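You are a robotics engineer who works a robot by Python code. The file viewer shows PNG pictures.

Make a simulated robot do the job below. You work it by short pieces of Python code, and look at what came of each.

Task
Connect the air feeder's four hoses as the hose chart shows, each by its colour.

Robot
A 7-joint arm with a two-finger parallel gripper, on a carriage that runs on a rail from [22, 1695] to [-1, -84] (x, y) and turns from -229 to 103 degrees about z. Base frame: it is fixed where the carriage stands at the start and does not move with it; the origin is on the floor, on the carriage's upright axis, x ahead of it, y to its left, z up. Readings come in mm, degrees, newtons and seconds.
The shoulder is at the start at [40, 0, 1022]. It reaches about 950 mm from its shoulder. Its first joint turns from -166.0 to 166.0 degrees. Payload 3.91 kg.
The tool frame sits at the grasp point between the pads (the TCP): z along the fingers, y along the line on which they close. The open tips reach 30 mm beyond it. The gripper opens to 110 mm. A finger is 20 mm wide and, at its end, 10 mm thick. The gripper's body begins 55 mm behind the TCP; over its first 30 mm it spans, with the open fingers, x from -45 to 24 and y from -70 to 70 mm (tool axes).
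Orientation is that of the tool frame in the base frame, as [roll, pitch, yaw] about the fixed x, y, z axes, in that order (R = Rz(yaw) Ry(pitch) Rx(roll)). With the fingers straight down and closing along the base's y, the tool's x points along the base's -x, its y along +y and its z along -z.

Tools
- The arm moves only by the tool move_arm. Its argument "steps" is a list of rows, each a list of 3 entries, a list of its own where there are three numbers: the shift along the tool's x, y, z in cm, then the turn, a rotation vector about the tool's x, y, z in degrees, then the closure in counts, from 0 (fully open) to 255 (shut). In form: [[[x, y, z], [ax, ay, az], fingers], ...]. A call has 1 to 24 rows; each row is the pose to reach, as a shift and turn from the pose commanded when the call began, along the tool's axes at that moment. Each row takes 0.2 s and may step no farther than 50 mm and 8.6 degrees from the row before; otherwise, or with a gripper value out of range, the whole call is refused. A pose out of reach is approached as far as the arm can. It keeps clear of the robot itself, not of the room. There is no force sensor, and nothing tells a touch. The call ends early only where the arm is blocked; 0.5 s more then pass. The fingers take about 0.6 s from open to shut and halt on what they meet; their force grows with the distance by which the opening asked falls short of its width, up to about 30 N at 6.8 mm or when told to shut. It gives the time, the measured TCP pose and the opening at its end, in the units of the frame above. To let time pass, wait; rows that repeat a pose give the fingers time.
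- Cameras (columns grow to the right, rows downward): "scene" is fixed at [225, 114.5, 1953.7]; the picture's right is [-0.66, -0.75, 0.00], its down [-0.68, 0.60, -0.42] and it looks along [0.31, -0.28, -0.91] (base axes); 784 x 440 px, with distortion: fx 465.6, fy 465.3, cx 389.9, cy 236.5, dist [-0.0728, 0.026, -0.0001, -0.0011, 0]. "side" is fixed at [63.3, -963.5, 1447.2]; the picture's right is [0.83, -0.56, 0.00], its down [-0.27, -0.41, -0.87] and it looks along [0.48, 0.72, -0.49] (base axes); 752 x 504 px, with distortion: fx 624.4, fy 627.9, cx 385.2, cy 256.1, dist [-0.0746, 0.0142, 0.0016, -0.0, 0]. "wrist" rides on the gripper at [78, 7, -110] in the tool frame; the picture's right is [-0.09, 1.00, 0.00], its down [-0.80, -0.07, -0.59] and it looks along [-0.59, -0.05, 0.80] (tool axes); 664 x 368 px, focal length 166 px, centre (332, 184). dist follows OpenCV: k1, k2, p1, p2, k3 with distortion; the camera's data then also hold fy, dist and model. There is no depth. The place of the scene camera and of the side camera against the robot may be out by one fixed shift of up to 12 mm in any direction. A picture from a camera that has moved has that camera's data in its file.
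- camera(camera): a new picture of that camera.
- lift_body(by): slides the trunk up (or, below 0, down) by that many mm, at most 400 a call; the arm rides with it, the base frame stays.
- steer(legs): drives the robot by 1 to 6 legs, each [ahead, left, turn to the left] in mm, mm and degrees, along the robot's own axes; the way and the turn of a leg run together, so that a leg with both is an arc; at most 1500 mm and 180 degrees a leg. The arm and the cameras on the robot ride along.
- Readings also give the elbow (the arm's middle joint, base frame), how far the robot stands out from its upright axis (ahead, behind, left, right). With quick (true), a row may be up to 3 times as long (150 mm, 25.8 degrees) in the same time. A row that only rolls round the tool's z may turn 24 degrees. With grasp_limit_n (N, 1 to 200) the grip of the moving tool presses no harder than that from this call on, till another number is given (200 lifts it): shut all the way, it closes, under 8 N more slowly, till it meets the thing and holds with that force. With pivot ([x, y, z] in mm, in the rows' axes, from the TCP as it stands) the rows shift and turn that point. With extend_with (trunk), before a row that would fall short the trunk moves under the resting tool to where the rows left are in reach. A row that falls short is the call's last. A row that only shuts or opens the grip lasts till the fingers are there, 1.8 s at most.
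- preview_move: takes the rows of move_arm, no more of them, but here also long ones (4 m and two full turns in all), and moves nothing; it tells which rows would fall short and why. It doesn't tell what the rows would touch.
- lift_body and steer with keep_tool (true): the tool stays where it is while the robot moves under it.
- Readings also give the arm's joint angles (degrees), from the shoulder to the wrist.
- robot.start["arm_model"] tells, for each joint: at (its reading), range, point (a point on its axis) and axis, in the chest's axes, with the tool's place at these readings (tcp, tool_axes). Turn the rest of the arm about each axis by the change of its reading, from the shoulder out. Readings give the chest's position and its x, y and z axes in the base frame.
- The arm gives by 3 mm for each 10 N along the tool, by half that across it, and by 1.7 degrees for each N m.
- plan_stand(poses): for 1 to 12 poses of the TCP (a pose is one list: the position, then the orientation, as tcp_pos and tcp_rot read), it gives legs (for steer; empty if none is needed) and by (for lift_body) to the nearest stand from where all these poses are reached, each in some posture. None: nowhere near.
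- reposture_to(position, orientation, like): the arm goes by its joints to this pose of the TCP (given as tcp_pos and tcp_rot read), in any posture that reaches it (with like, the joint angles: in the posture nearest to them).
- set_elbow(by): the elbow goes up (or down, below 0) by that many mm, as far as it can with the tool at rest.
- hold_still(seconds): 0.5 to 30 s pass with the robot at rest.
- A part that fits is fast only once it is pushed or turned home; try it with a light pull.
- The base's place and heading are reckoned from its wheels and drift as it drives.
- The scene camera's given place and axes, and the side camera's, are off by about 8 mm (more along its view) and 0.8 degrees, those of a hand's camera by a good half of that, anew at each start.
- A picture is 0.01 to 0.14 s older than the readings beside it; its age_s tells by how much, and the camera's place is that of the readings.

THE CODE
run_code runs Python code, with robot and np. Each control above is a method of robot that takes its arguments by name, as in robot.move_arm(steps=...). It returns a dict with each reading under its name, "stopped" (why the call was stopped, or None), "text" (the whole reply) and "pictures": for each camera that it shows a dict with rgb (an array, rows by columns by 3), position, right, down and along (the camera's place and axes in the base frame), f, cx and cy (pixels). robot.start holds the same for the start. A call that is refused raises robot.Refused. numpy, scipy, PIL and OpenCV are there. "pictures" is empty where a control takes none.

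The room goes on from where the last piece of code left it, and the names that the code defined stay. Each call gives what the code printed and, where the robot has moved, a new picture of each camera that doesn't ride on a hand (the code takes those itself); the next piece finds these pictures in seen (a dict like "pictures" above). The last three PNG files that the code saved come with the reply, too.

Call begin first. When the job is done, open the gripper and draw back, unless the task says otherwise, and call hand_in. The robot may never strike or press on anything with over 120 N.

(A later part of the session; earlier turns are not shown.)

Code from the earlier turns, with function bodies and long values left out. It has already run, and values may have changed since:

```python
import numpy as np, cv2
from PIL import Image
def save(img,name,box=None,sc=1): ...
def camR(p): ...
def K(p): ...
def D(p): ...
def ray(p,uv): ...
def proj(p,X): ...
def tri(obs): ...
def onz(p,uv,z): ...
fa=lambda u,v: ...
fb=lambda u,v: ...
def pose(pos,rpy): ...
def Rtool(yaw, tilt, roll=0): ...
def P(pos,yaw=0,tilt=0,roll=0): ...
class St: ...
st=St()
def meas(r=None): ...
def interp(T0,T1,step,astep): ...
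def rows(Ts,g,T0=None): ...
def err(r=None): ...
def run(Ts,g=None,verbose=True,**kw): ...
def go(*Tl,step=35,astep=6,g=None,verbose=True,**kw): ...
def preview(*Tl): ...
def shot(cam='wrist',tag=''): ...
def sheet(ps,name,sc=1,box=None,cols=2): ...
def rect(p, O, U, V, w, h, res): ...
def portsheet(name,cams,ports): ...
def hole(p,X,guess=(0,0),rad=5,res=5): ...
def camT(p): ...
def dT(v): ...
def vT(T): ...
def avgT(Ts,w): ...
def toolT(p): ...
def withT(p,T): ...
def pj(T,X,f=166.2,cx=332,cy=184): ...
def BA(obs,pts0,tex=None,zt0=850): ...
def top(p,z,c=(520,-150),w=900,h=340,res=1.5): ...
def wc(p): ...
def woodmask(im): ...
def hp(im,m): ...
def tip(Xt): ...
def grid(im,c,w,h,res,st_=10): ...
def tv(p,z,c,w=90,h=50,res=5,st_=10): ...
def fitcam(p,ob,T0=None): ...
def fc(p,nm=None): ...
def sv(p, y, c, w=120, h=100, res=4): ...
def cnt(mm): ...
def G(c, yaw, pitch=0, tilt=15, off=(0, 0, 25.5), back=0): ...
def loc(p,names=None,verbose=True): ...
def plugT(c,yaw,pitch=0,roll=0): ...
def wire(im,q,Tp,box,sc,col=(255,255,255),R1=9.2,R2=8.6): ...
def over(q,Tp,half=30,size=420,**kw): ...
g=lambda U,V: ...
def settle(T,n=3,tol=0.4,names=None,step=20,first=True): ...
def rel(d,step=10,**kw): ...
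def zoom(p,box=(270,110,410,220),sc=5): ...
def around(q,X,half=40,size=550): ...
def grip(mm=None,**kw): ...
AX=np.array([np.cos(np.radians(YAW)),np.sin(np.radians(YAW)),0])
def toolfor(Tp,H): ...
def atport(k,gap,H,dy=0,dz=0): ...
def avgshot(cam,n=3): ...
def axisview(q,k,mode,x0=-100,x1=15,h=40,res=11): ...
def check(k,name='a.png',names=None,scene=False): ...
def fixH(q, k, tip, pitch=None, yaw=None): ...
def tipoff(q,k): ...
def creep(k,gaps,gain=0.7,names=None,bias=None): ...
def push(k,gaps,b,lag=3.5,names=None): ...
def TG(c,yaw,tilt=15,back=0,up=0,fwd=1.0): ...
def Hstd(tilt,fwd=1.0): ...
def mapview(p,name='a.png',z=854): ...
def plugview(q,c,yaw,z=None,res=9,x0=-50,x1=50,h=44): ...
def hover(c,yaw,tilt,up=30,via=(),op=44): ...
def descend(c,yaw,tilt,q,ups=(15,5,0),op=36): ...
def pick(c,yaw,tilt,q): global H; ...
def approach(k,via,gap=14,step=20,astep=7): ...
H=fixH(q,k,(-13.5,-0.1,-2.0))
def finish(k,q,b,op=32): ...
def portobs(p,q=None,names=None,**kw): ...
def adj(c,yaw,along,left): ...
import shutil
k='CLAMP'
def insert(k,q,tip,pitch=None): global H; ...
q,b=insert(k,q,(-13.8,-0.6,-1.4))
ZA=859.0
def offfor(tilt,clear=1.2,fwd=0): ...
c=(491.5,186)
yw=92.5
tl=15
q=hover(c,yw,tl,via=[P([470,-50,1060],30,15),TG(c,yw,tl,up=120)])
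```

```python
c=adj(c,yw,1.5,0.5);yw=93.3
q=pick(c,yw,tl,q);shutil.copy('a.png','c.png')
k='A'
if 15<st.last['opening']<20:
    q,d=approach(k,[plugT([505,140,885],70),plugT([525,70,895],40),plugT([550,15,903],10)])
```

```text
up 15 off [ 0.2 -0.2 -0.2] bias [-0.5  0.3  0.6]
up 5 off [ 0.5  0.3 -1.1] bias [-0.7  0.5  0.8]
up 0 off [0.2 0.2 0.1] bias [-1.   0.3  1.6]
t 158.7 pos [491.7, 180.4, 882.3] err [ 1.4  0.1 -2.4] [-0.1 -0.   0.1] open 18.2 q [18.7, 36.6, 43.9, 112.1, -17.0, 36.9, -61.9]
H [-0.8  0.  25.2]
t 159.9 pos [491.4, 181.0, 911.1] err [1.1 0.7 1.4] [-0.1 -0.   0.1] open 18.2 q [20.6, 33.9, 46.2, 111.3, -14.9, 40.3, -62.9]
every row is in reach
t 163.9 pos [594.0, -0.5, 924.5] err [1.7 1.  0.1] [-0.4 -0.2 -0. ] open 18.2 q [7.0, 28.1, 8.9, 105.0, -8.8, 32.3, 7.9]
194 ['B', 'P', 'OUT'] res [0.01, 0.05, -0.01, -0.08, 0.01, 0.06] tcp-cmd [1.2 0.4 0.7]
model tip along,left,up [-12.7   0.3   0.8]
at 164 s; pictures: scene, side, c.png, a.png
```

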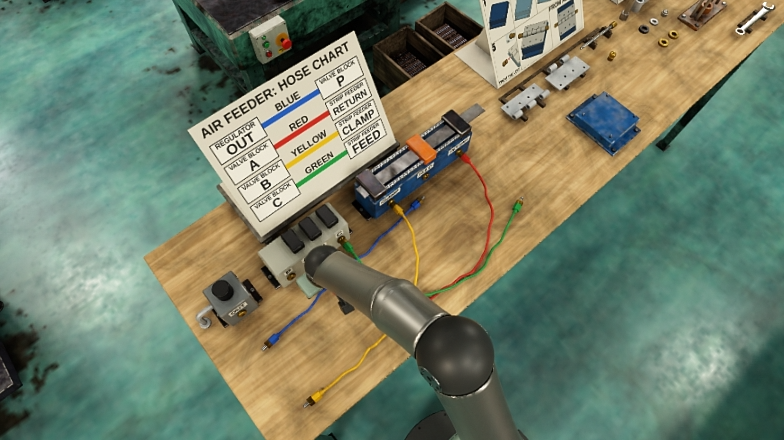

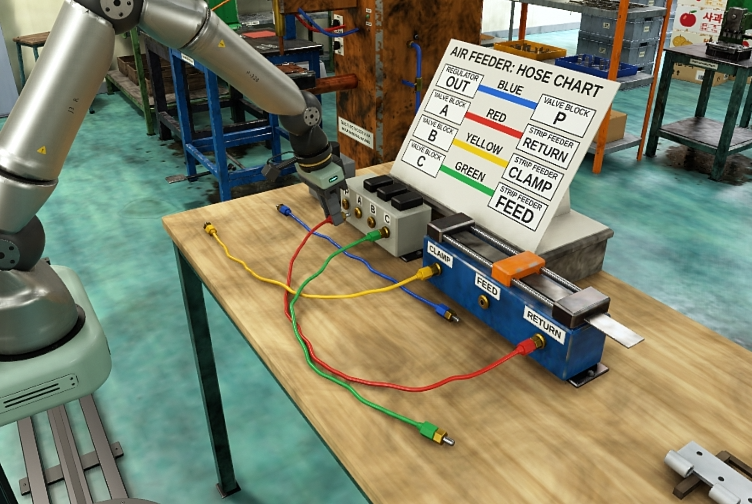

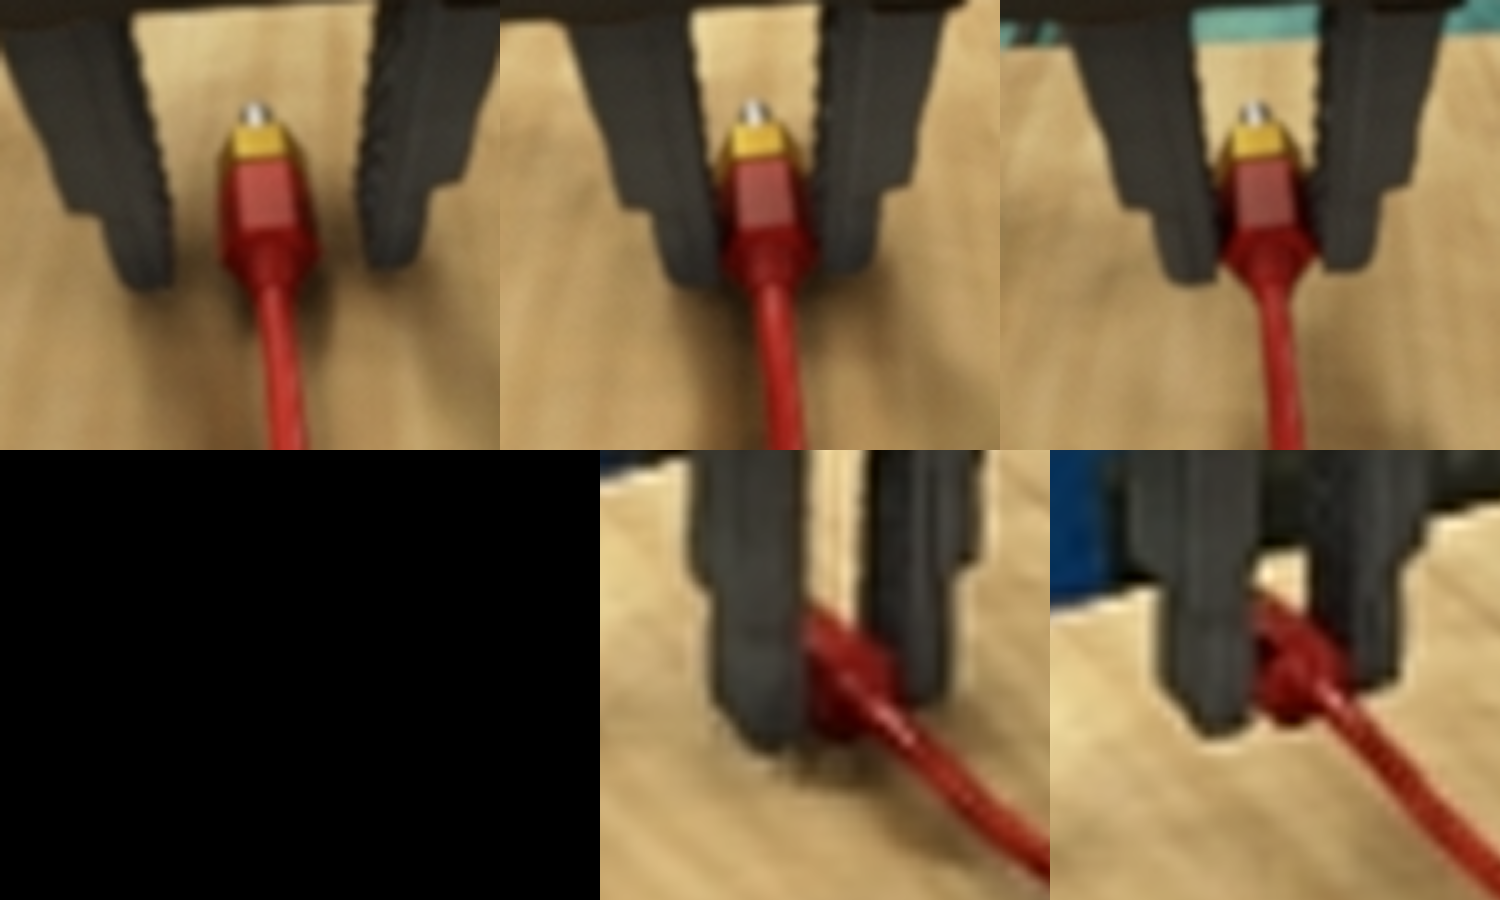

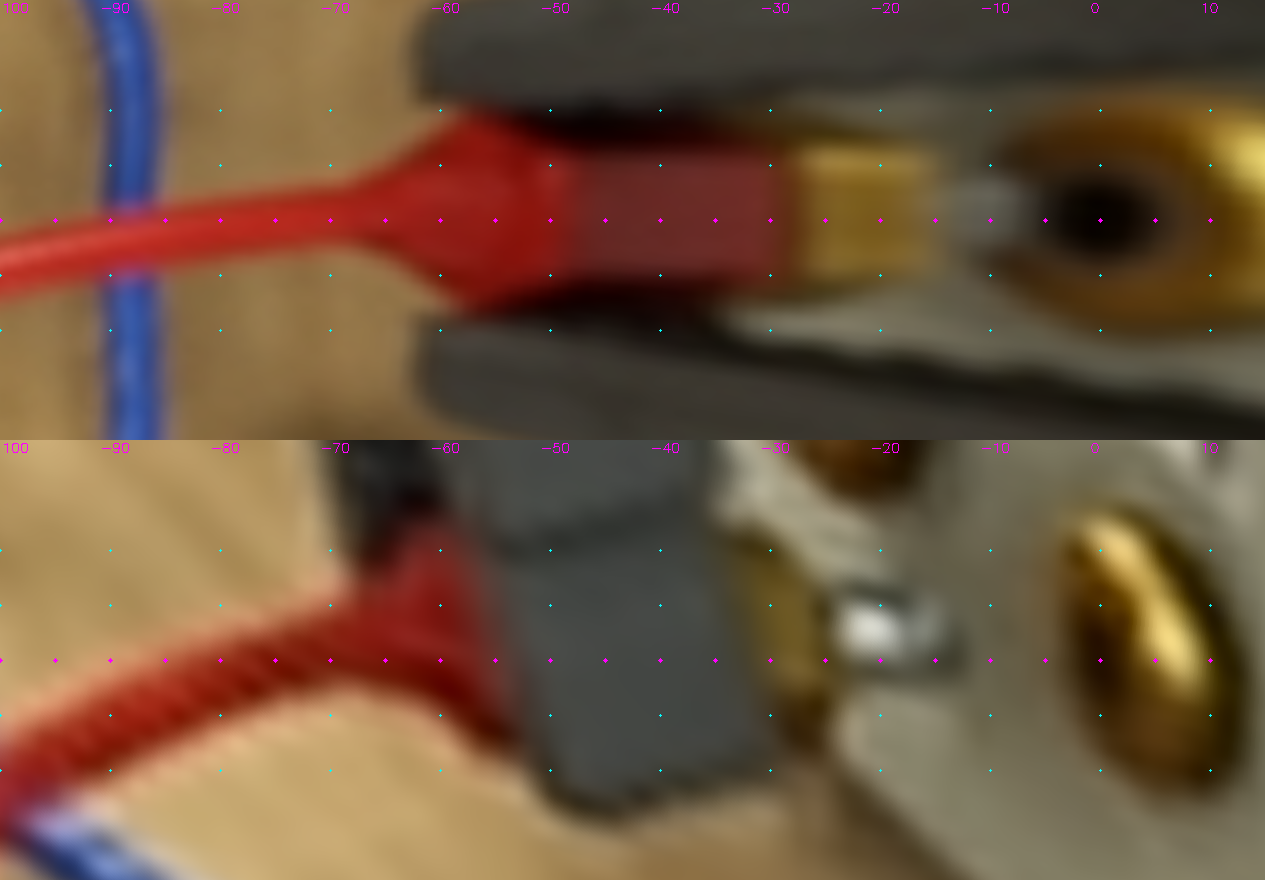

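```python
def insert(k,q,tip,pitch=None):
    global H
    b0=st.T[:3,3]-q['T'][:3,3];b0=(b0-AX*(b0@AX))*0.6
    H=fixH(q,k,tip,pitch=pitch)
    q,b=creep(k,[12,9,6,3,1.5],bias=b0)
    qa=q
    q=push(k,[-1,-3,-6],b,lag=3.2)
    if tipoff(q,k)[0]>3.5:
        for dd in [9,12,14,16,18,19,20,21,22,23,24]:
            q=push(k,[-dd],b,lag=20);o=tipoff(q,k)[0]
            if dd-o>8.5 or (o>13.3 and dd-o>6.4): break
    q,d=check(k)
    Image.fromarray(np.hstack([zoom(x,(310,135,370,210),7) for x in (qa,q)])).save('b.png')
    return q,b
q,b=insert(k,q,(-12.7,0.4,1.3))
```

```text
196 gap asked 12 tip [-10.5   0.1  -0.3] bias [-0.  -0.2 -0.4] open 18.2 reading err [ 1.3 -0.4 -0.1]
197 gap asked 9 tip [-8.4 -0.7 -0.4] bias [-0.  -0.3 -0.2] open 18.2 reading err [ 1.2  0.  -0.7]
198 gap asked 6 tip [-4.8  0.4 -0.5] bias [0.  0.2 0. ] open 18.2 reading err [ 1.6 -0.2 -0.9]
199 gap asked 3 tip [-1.2  0.4 -0.2] bias [-0.  -0.1  0.4] open 18.2 reading err [ 1.6  0.4 -1.5]
200 gap asked 1.5 tip [-0.2 -0.3 -0.4] bias [-0.  -0.4  0.5] open 18.2 reading err [ 1.9  0.7 -0.4]
201 depth asked 1 tip [ 2.4 -0.  -0.5] open 18.2 reading err [ 2.7 -0.5 -1.2] [-0.4 -0.2  0.1]
202 depth asked 3 tip [ 3.8 -0.4 -0.2] open 18.2 reading err [ 0.7  0.  -1.4] [-0.4 -0.2 -0. ]
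203 depth asked 6 tip [ 5.2 -0.5 -0.2] open 18.2 reading err [-1.3 -1.2 -1.7] [-0.3  0.2 -0.1]
204 depth asked 9 tip [ 7.8 -0.5 -0.2] open 18.2 reading err [-1.2 -0.2 -0.2] [-0.1  0.2 -0.1]
205 depth asked 12 tip [ 9.3 -0.5 -0.2] open 18.2 reading err [-2.3  1.6 -1.6] [ 0.   0.4 -0.2]
206 depth asked 14 tip [10.1 -0.4 -0.2] open 18.2 reading err [-3.3 -0.3 -1.2] [ 0.1  0.6 -0.2]
207 depth asked 16 tip [10.4 -0.4 -0.2] open 18.2 reading err [-4.8 -0.3 -1.1] [ 0.   0.7 -0.3]
208 depth asked 18 tip [11.2 -0.4 -0.2] open 18.2 reading err [-6.5  0.1  0.8] [ 0.   0.8 -0.3]
209 depth asked 19 tip [14.  -0.3 -0.2] open 18.2 reading err [-4.   0.5 -1.7] [ 0.1  0.6 -0.2]
210 depth asked 20 tip [15.1 -0.4 -0.2] open 18.2 reading err [-4.  -0.5 -0.4] [ 0.   1.  -0.2]
211 depth asked 21 tip [15.  -0.4 -0.2] open 18.2 reading err [-5.1 -0.4 -0.4] [ 0.   1.  -0.3]
212 depth asked 22 tip [15.1 -0.3 -0.4] open 18.2 reading err [-5.9 -0.3 -0.4] [-0.1  1.1 -0.3]
213 ['B', 'P'] res [-0.03, -0.04, 0.03, 0.01] tcp-cmd [-6.5  0.2 -0.5]
model tip along,left,up [15.2 -0.3 -0.4]
at 172 s; pictures: scene, side, a.png, b.png
```

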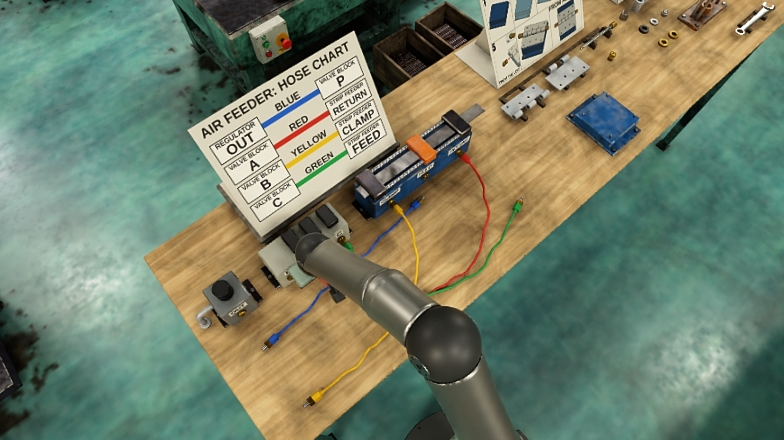

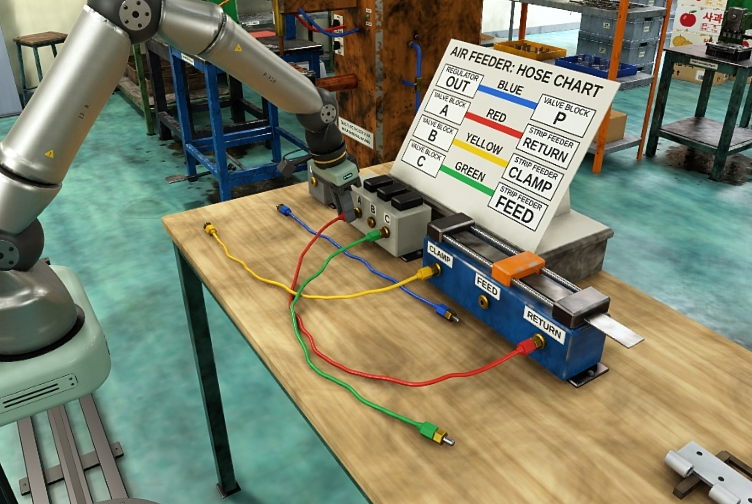

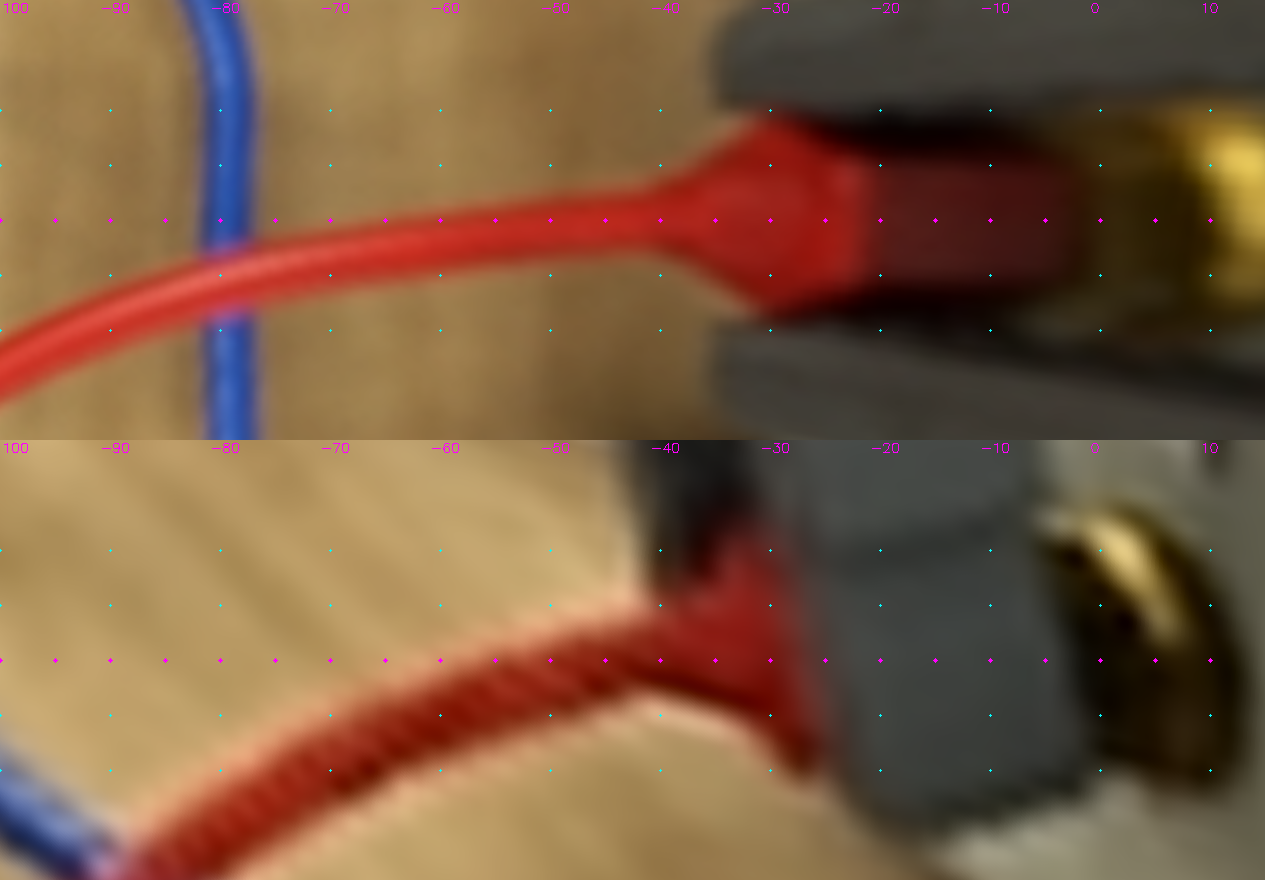

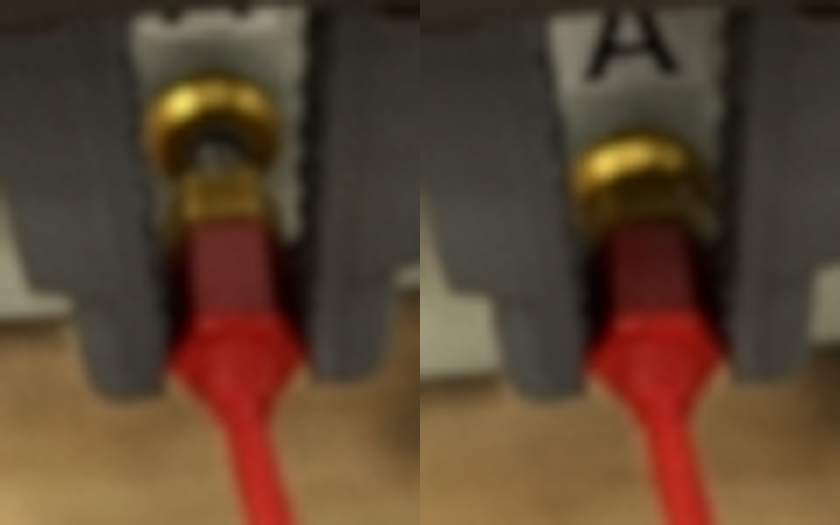

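```python
if finish(k,q,b):
    go(P([540,20,1030],10,15),P([400,330,1080],60,15),astep=8)
    Image.fromarray(np.vstack([mapview(fc(shot('scene')),None,ZA),mapview(fc(shot('side')),None,ZA)])).save('a.png')
```

```text
215 depth asked 17.199526235403283 tip [15.2 -0.4 -0.2] open 18.2 reading err [-1.3 -0.2 -0.7] [ 0.   0.4 -0.2]
216 depth asked 12.699526235403283 tip [15.1 -0.4 -0.2] open 18.2 reading err [ 2.9 -0.2 -2.2] [ 0.1 -0.  -0.2]
217 depth asked 15.199526235403283 tip [15.1 -0.3 -0.2] open 18.2 reading err [ 0.5 -0.1 -2. ] [ 0.2  0.3 -0.1]
t 175.7 pos [609.9, -3.1, 972.2] err [ 1.3 -1.  -0.8] [ 0.1  0.2 -0.2] open 32.1 q [7.9, 26.4, 9.8, 98.9, -7.1, 40.4, 6.0]
219 ['B', 'P', 'OUT'] res [-0.02, -0.02, 0.02, 0.01, 0.01, 0.03] tcp-cmd [ 0.7 -1.  -0.2]
t 178.8 pos [401.6, 331.9, 1078.2] err [ 1.6  1.9 -1.8] [-0.  -0.2 -0.3] open 32.1 q [-10.0, 10.6, 34.6, 105.5, -2.6, 51.2, -15.1]
at 179 s; pictures: scene, side, b.png, a.png
```

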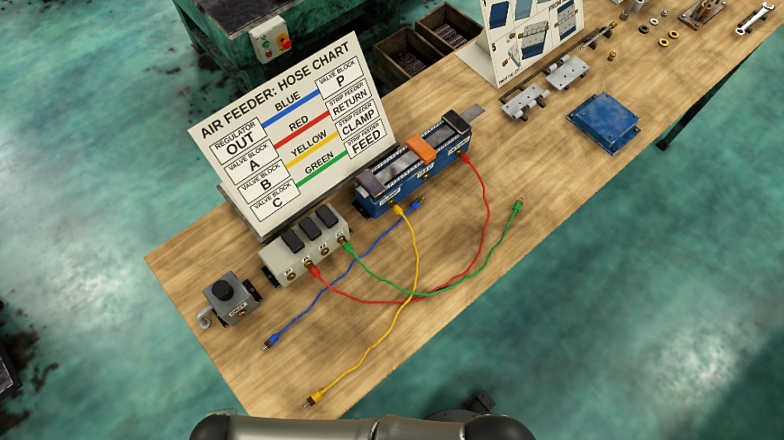

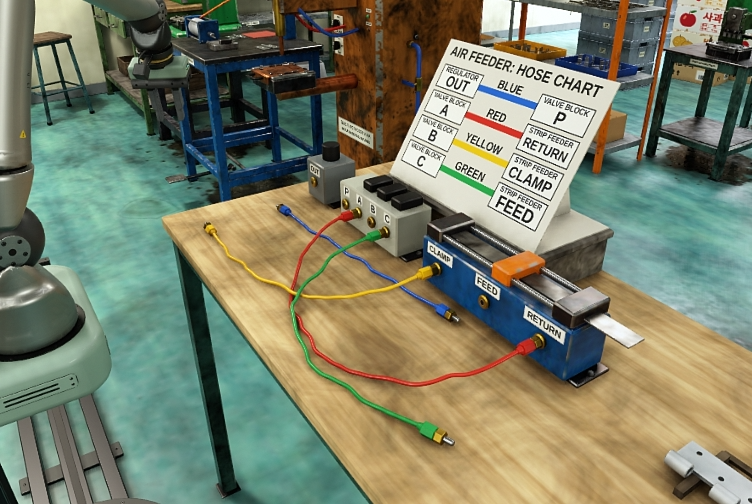

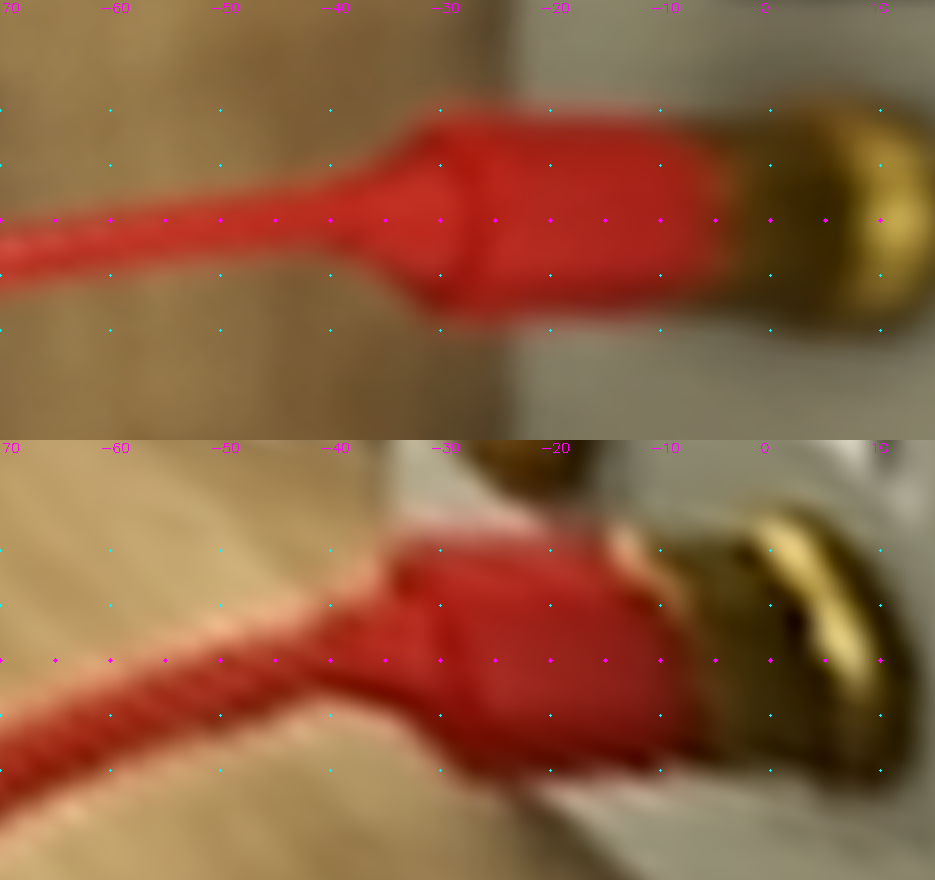

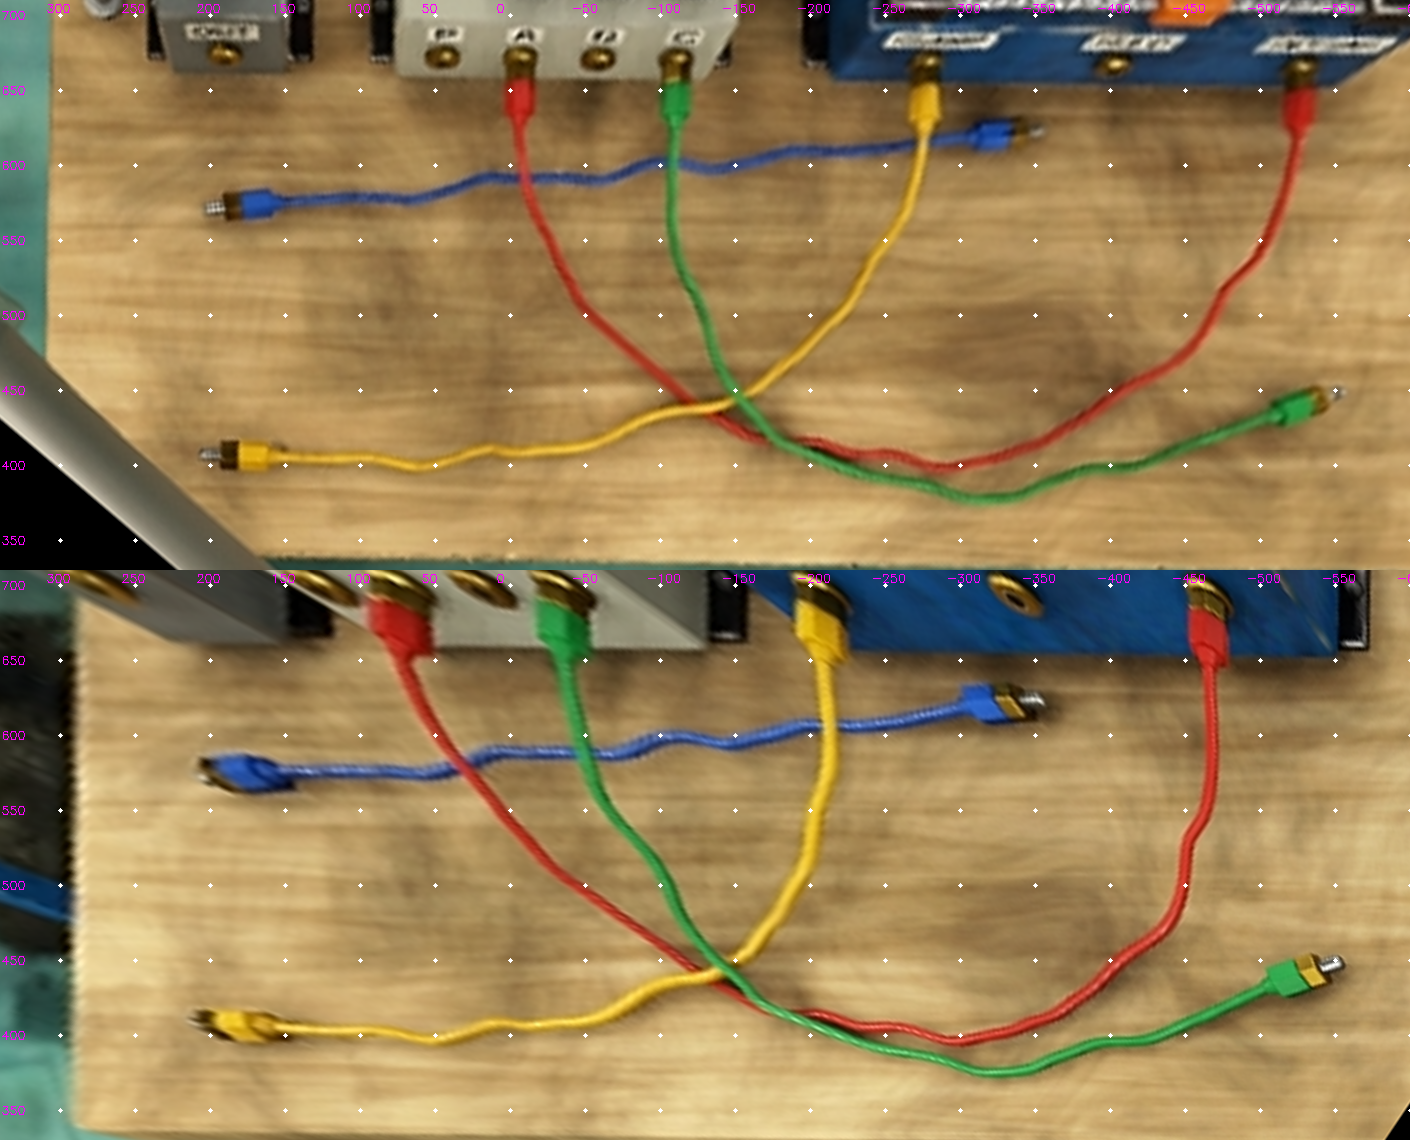

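```python
c=(406.5,170);yw=89;tl=15
q=hover(c,yw,tl,via=[TG(c,yw,tl,up=110)])
```

```text
every row is in reach
t 181.1 pos [407.1, 160.2, 912.0] err [ 0.7 -2.3 -1.2] [-0. -0.  0.] open 44.2 q [12.7, 18.1, 32.6, 128.2, 8.7, 31.5, -78.1]
222 [] res [] tcp-cmd [ 0.8 -1.6 -1.1]
at 181 s; pictures: scene, side, a.png
```

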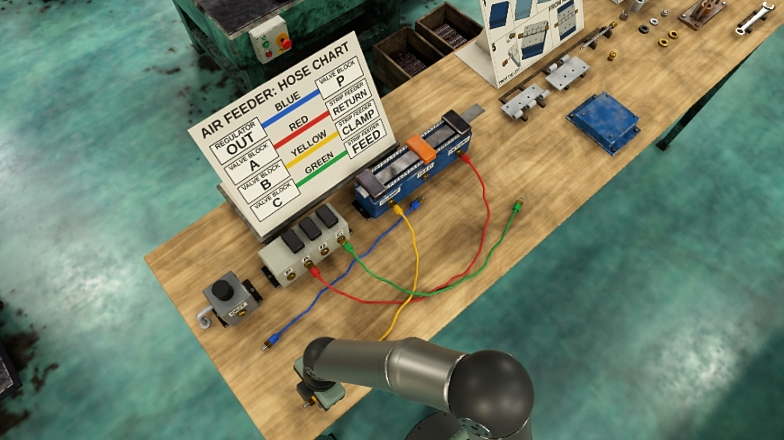

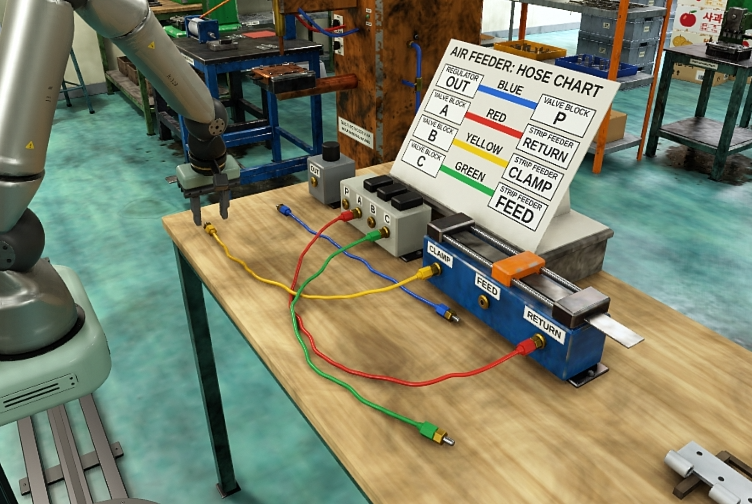

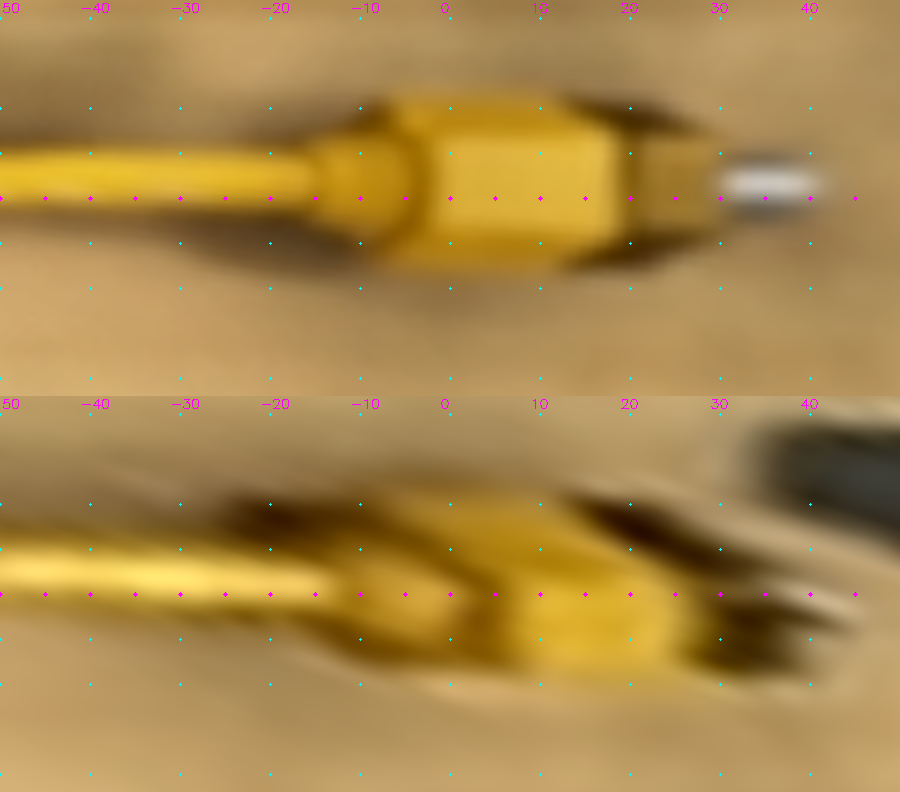

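```python
c=adj(c,yw,1.8,1.6);yw=88.7
q=pick(c,yw,tl,q);shutil.copy('a.png','c.png')
k='B'
if 15<st.last['opening']<20:
    q,d=approach(k,[plugT([440,120,888],65),plugT([490,50,900],40),plugT([535,-15,920],15),plugT([570,-51,920],0)])
```

```text
up 15 off [0.1 0.2 0.4] bias [-0.6  1.1  0.8]
up 5 off [-0.3  0.6 -0.1] bias [-0.6  0.9  0.5]
up 0 off [ 1.1 -0.  -0.5] bias [-0.5  0.5  0.5]
t 184.3 pos [406.2, 164.6, 882.4] err [ 1.9 -0.3 -1.3] [ 0.1 -0.2 -0.4] open 18.4 q [10.5, 21.9, 31.1, 129.5, 6.9, 26.4, -76.4]
H [-1.   0.  25.3]
t 185.5 pos [406.1, 164.5, 909.0] err [ 1.8 -0.4  0.3] [ 0.1 -0.3 -0.4] open 18.4 q [12.0, 18.4, 32.6, 128.6, 8.5, 30.6, -76.9]
every row is in reach
t 189.8 pos [592.9, -50.9, 923.4] err [ 1.4  0.6 -1. ] [ 0.2 -0.  -0. ] open 18.4 q [3.5, 28.4, -2.8, 104.6, 5.0, 32.3, -8.8]
231 ['P', 'OUT'] res [0.05, -0.03, -0.04, 0.03] tcp-cmd [ 1.6  0.5 -1. ]
model tip along,left,up [-12.4   0.4  -1. ]
at 190 s; pictures: scene, side, c.png, a.png
```

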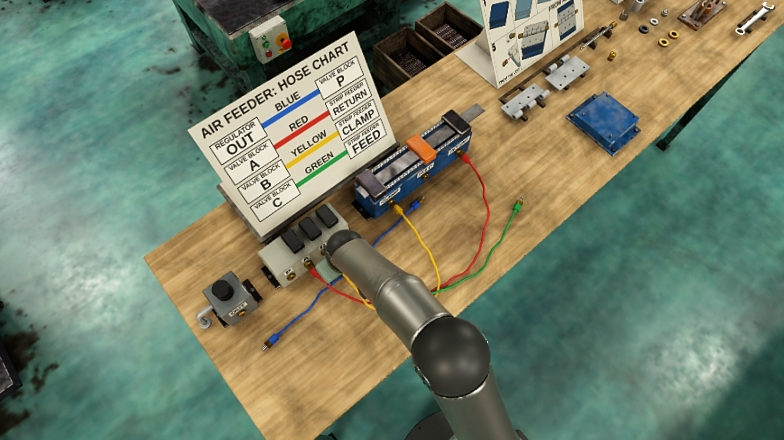

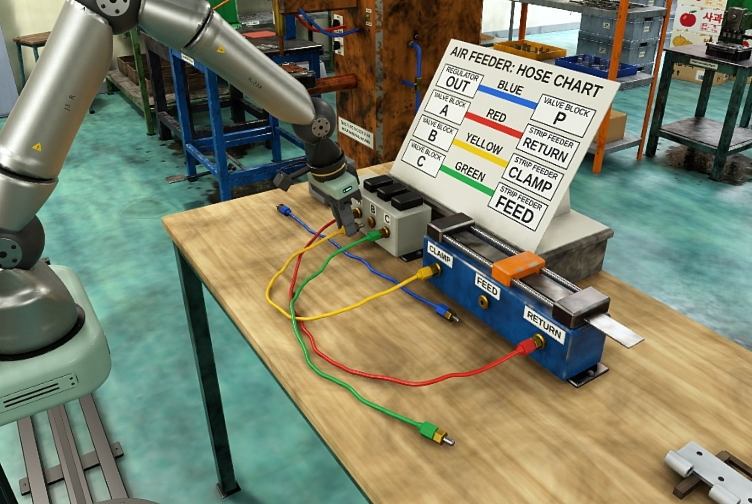

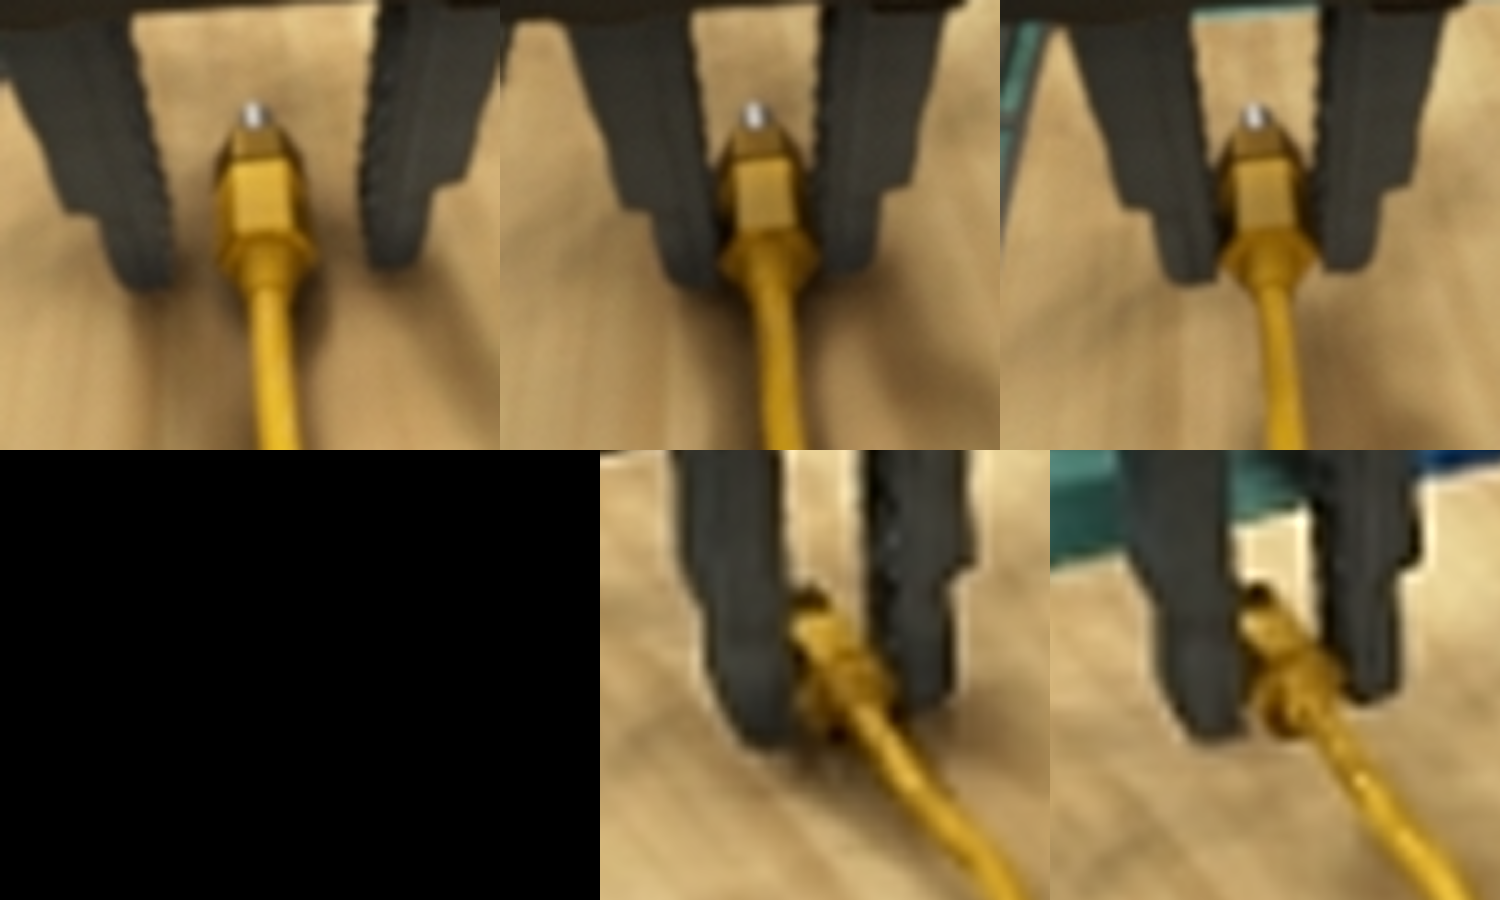

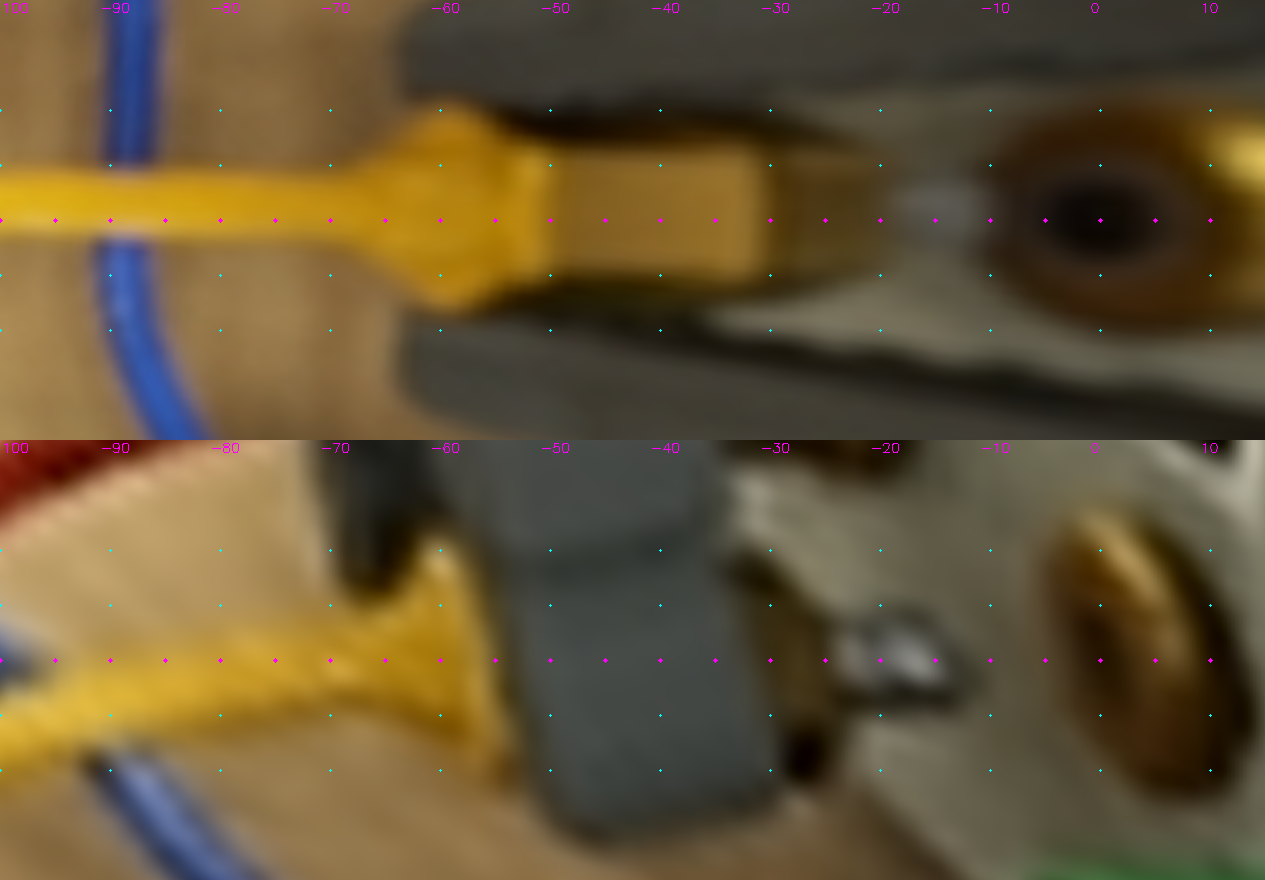

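```python
q,b=insert(k,q,(-12.5,0.6,-1.0))
shutil.copy('a.png','c.png')
if tipoff(q,k)[0]>13.8 and finish(k,q,b):
    go(P([540,-60,1040],0,15),P([400,330,1080],60,15),astep=8)
    Image.fromarray(np.vstack([mapview(fc(shot('scene')),None,ZA),mapview(fc(shot('side')),None,ZA)])).save('a.png')
```

```text
233 gap asked 12 tip [-11.   -0.1   0. ] bias [-0.  -0.3  0.6] open 18.4 reading err [1.7 0.5 0.3]
234 gap asked 9 tip [-8.1 -0.1 -0.3] bias [-0.  -0.2  0.6] open 18.4 reading err [ 0.4  1.3 -1. ]
235 gap asked 6 tip [-4.3  1.   0.8] bias [-0.  -0.1  0.8] open 18.4 reading err [ 2.4  1.  -0. ]
236 gap asked 3 tip [-1.4  0.1  0.9] bias [-0.  -0.8  0.3] open 18.4 reading err [1.1 1.9 1. ]
237 gap asked 1.5 tip [-0.1 -0.9 -1.1] bias [-0.  -0.9 -0.3] open 18.4 reading err [ 1.5 -0.6 -1. ]
238 depth asked 1 tip [ 2.5  0.1 -0.2] open 18.4 reading err [ 2.3  0.5 -0.9] [ 0.2 -0.  -0. ]
239 depth asked 3 tip [ 4.  -0.2  0.1] open 18.4 reading err [ 0.8  0.3 -0.7] [ 0.1  0.1 -0.2]
240 depth asked 6 tip [ 4.9 -0.3  0.3] open 18.4 reading err [-1.   1.2  0. ] [ 0.   0.2 -0.3]
241 depth asked 9 tip [ 8.1 -0.2  0.1] open 18.4 reading err [-1.2  0.5 -0.4] [ 0.   0.2 -0.3]
242 depth asked 12 tip [ 9.6 -0.2 -0.1] open 18.4 reading err [-2.5 -0.2 -0.3] [ 0.1  0.6 -0.2]
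243 depth asked 14 tip [10.2 -0.1 -0.1] open 18.4 reading err [-2.   0.6 -0.1] [ 0.1  0.7 -0.2]
244 depth asked 16 tip [10.8 -0.4  0.4] open 18.4 reading err [-4.6 -0.1  1.9] [ 0.2  0.8 -0. ]
245 depth asked 18 tip [14.9 -0.2 -0. ] open 18.4 reading err [-2.  -0.7 -0.5] [ 0.2  0.6 -0. ]
246 depth asked 19 tip [15.8  0.3 -0.5] open 18.4 reading err [-2.9 -0.7 -0.6] [ 0.2  0.6 -0. ]
247 depth asked 20 tip [15.9  0.4 -0.6] open 18.4 reading err [-3.8 -0.7 -0.5] [ 0.2  0.7 -0.1]
248 depth asked 21 tip [15.1 -0.2 -0.1] open 18.4 reading err [-4.7 -0.7 -0.6] [ 0.1  0.8 -0.1]
249 depth asked 22 tip [15.6  0.1 -0.6] open 18.4 reading err [-5.6 -0.7 -0.7] [ 0.1  1.  -0.2]
250 depth asked 23 tip [15.2 -0.3 -0.4] open 18.4 reading err [-7.9 -0.1 -0.6] [ 0.1  1.2 -0.1]
251 ['P', 'OUT'] res [-0.03, -0.09, 0.02, 0.05] tcp-cmd [-7.5  0.  -0.2]
model tip along,left,up [15.2 -0.3 -0.4]
253 depth asked 17.17404522883498 tip [15.  -0.4 -0.5] open 18.4 reading err [-2.2 -0.1 -0.9] [ 0.1  0.7 -0.1]
254 depth asked 12.67404522883498 tip [14.9 -0.4 -0.4] open 18.4 reading err [ 2.5 -0.3 -1.3] [-0.  -0.1 -0.3]
255 depth asked 15.17404522883498 tip [15.  -0.3 -0.6] open 18.4 reading err [ 0.  -0.3 -1.3] [ 0.1 -0.  -0.3]
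t 201.3 pos [607.8, -51.7, 971.9] err [-0.1  0.5 -1.3] [ 0.1 -0.  -0.3] open 32.5 q [3.2, 26.2, -3.2, 99.0, 4.4, 39.9, -8.1]
257 ['P', 'OUT'] res [0.02, -0.02, -0.01, 0.03] tcp-cmd [-0.2 -0.2 -0.8]
t 204.7 pos [402.6, 327.2, 1079.4] err [ 2.6 -2.8 -0.6] [-0.2  0.  -0.1] open 32.5 q [-21.0, 9.4, 21.3, 105.6, 1.3, 51.6, -18.8]
at 205 s; pictures: scene, side, c.png, b.png, a.png
```

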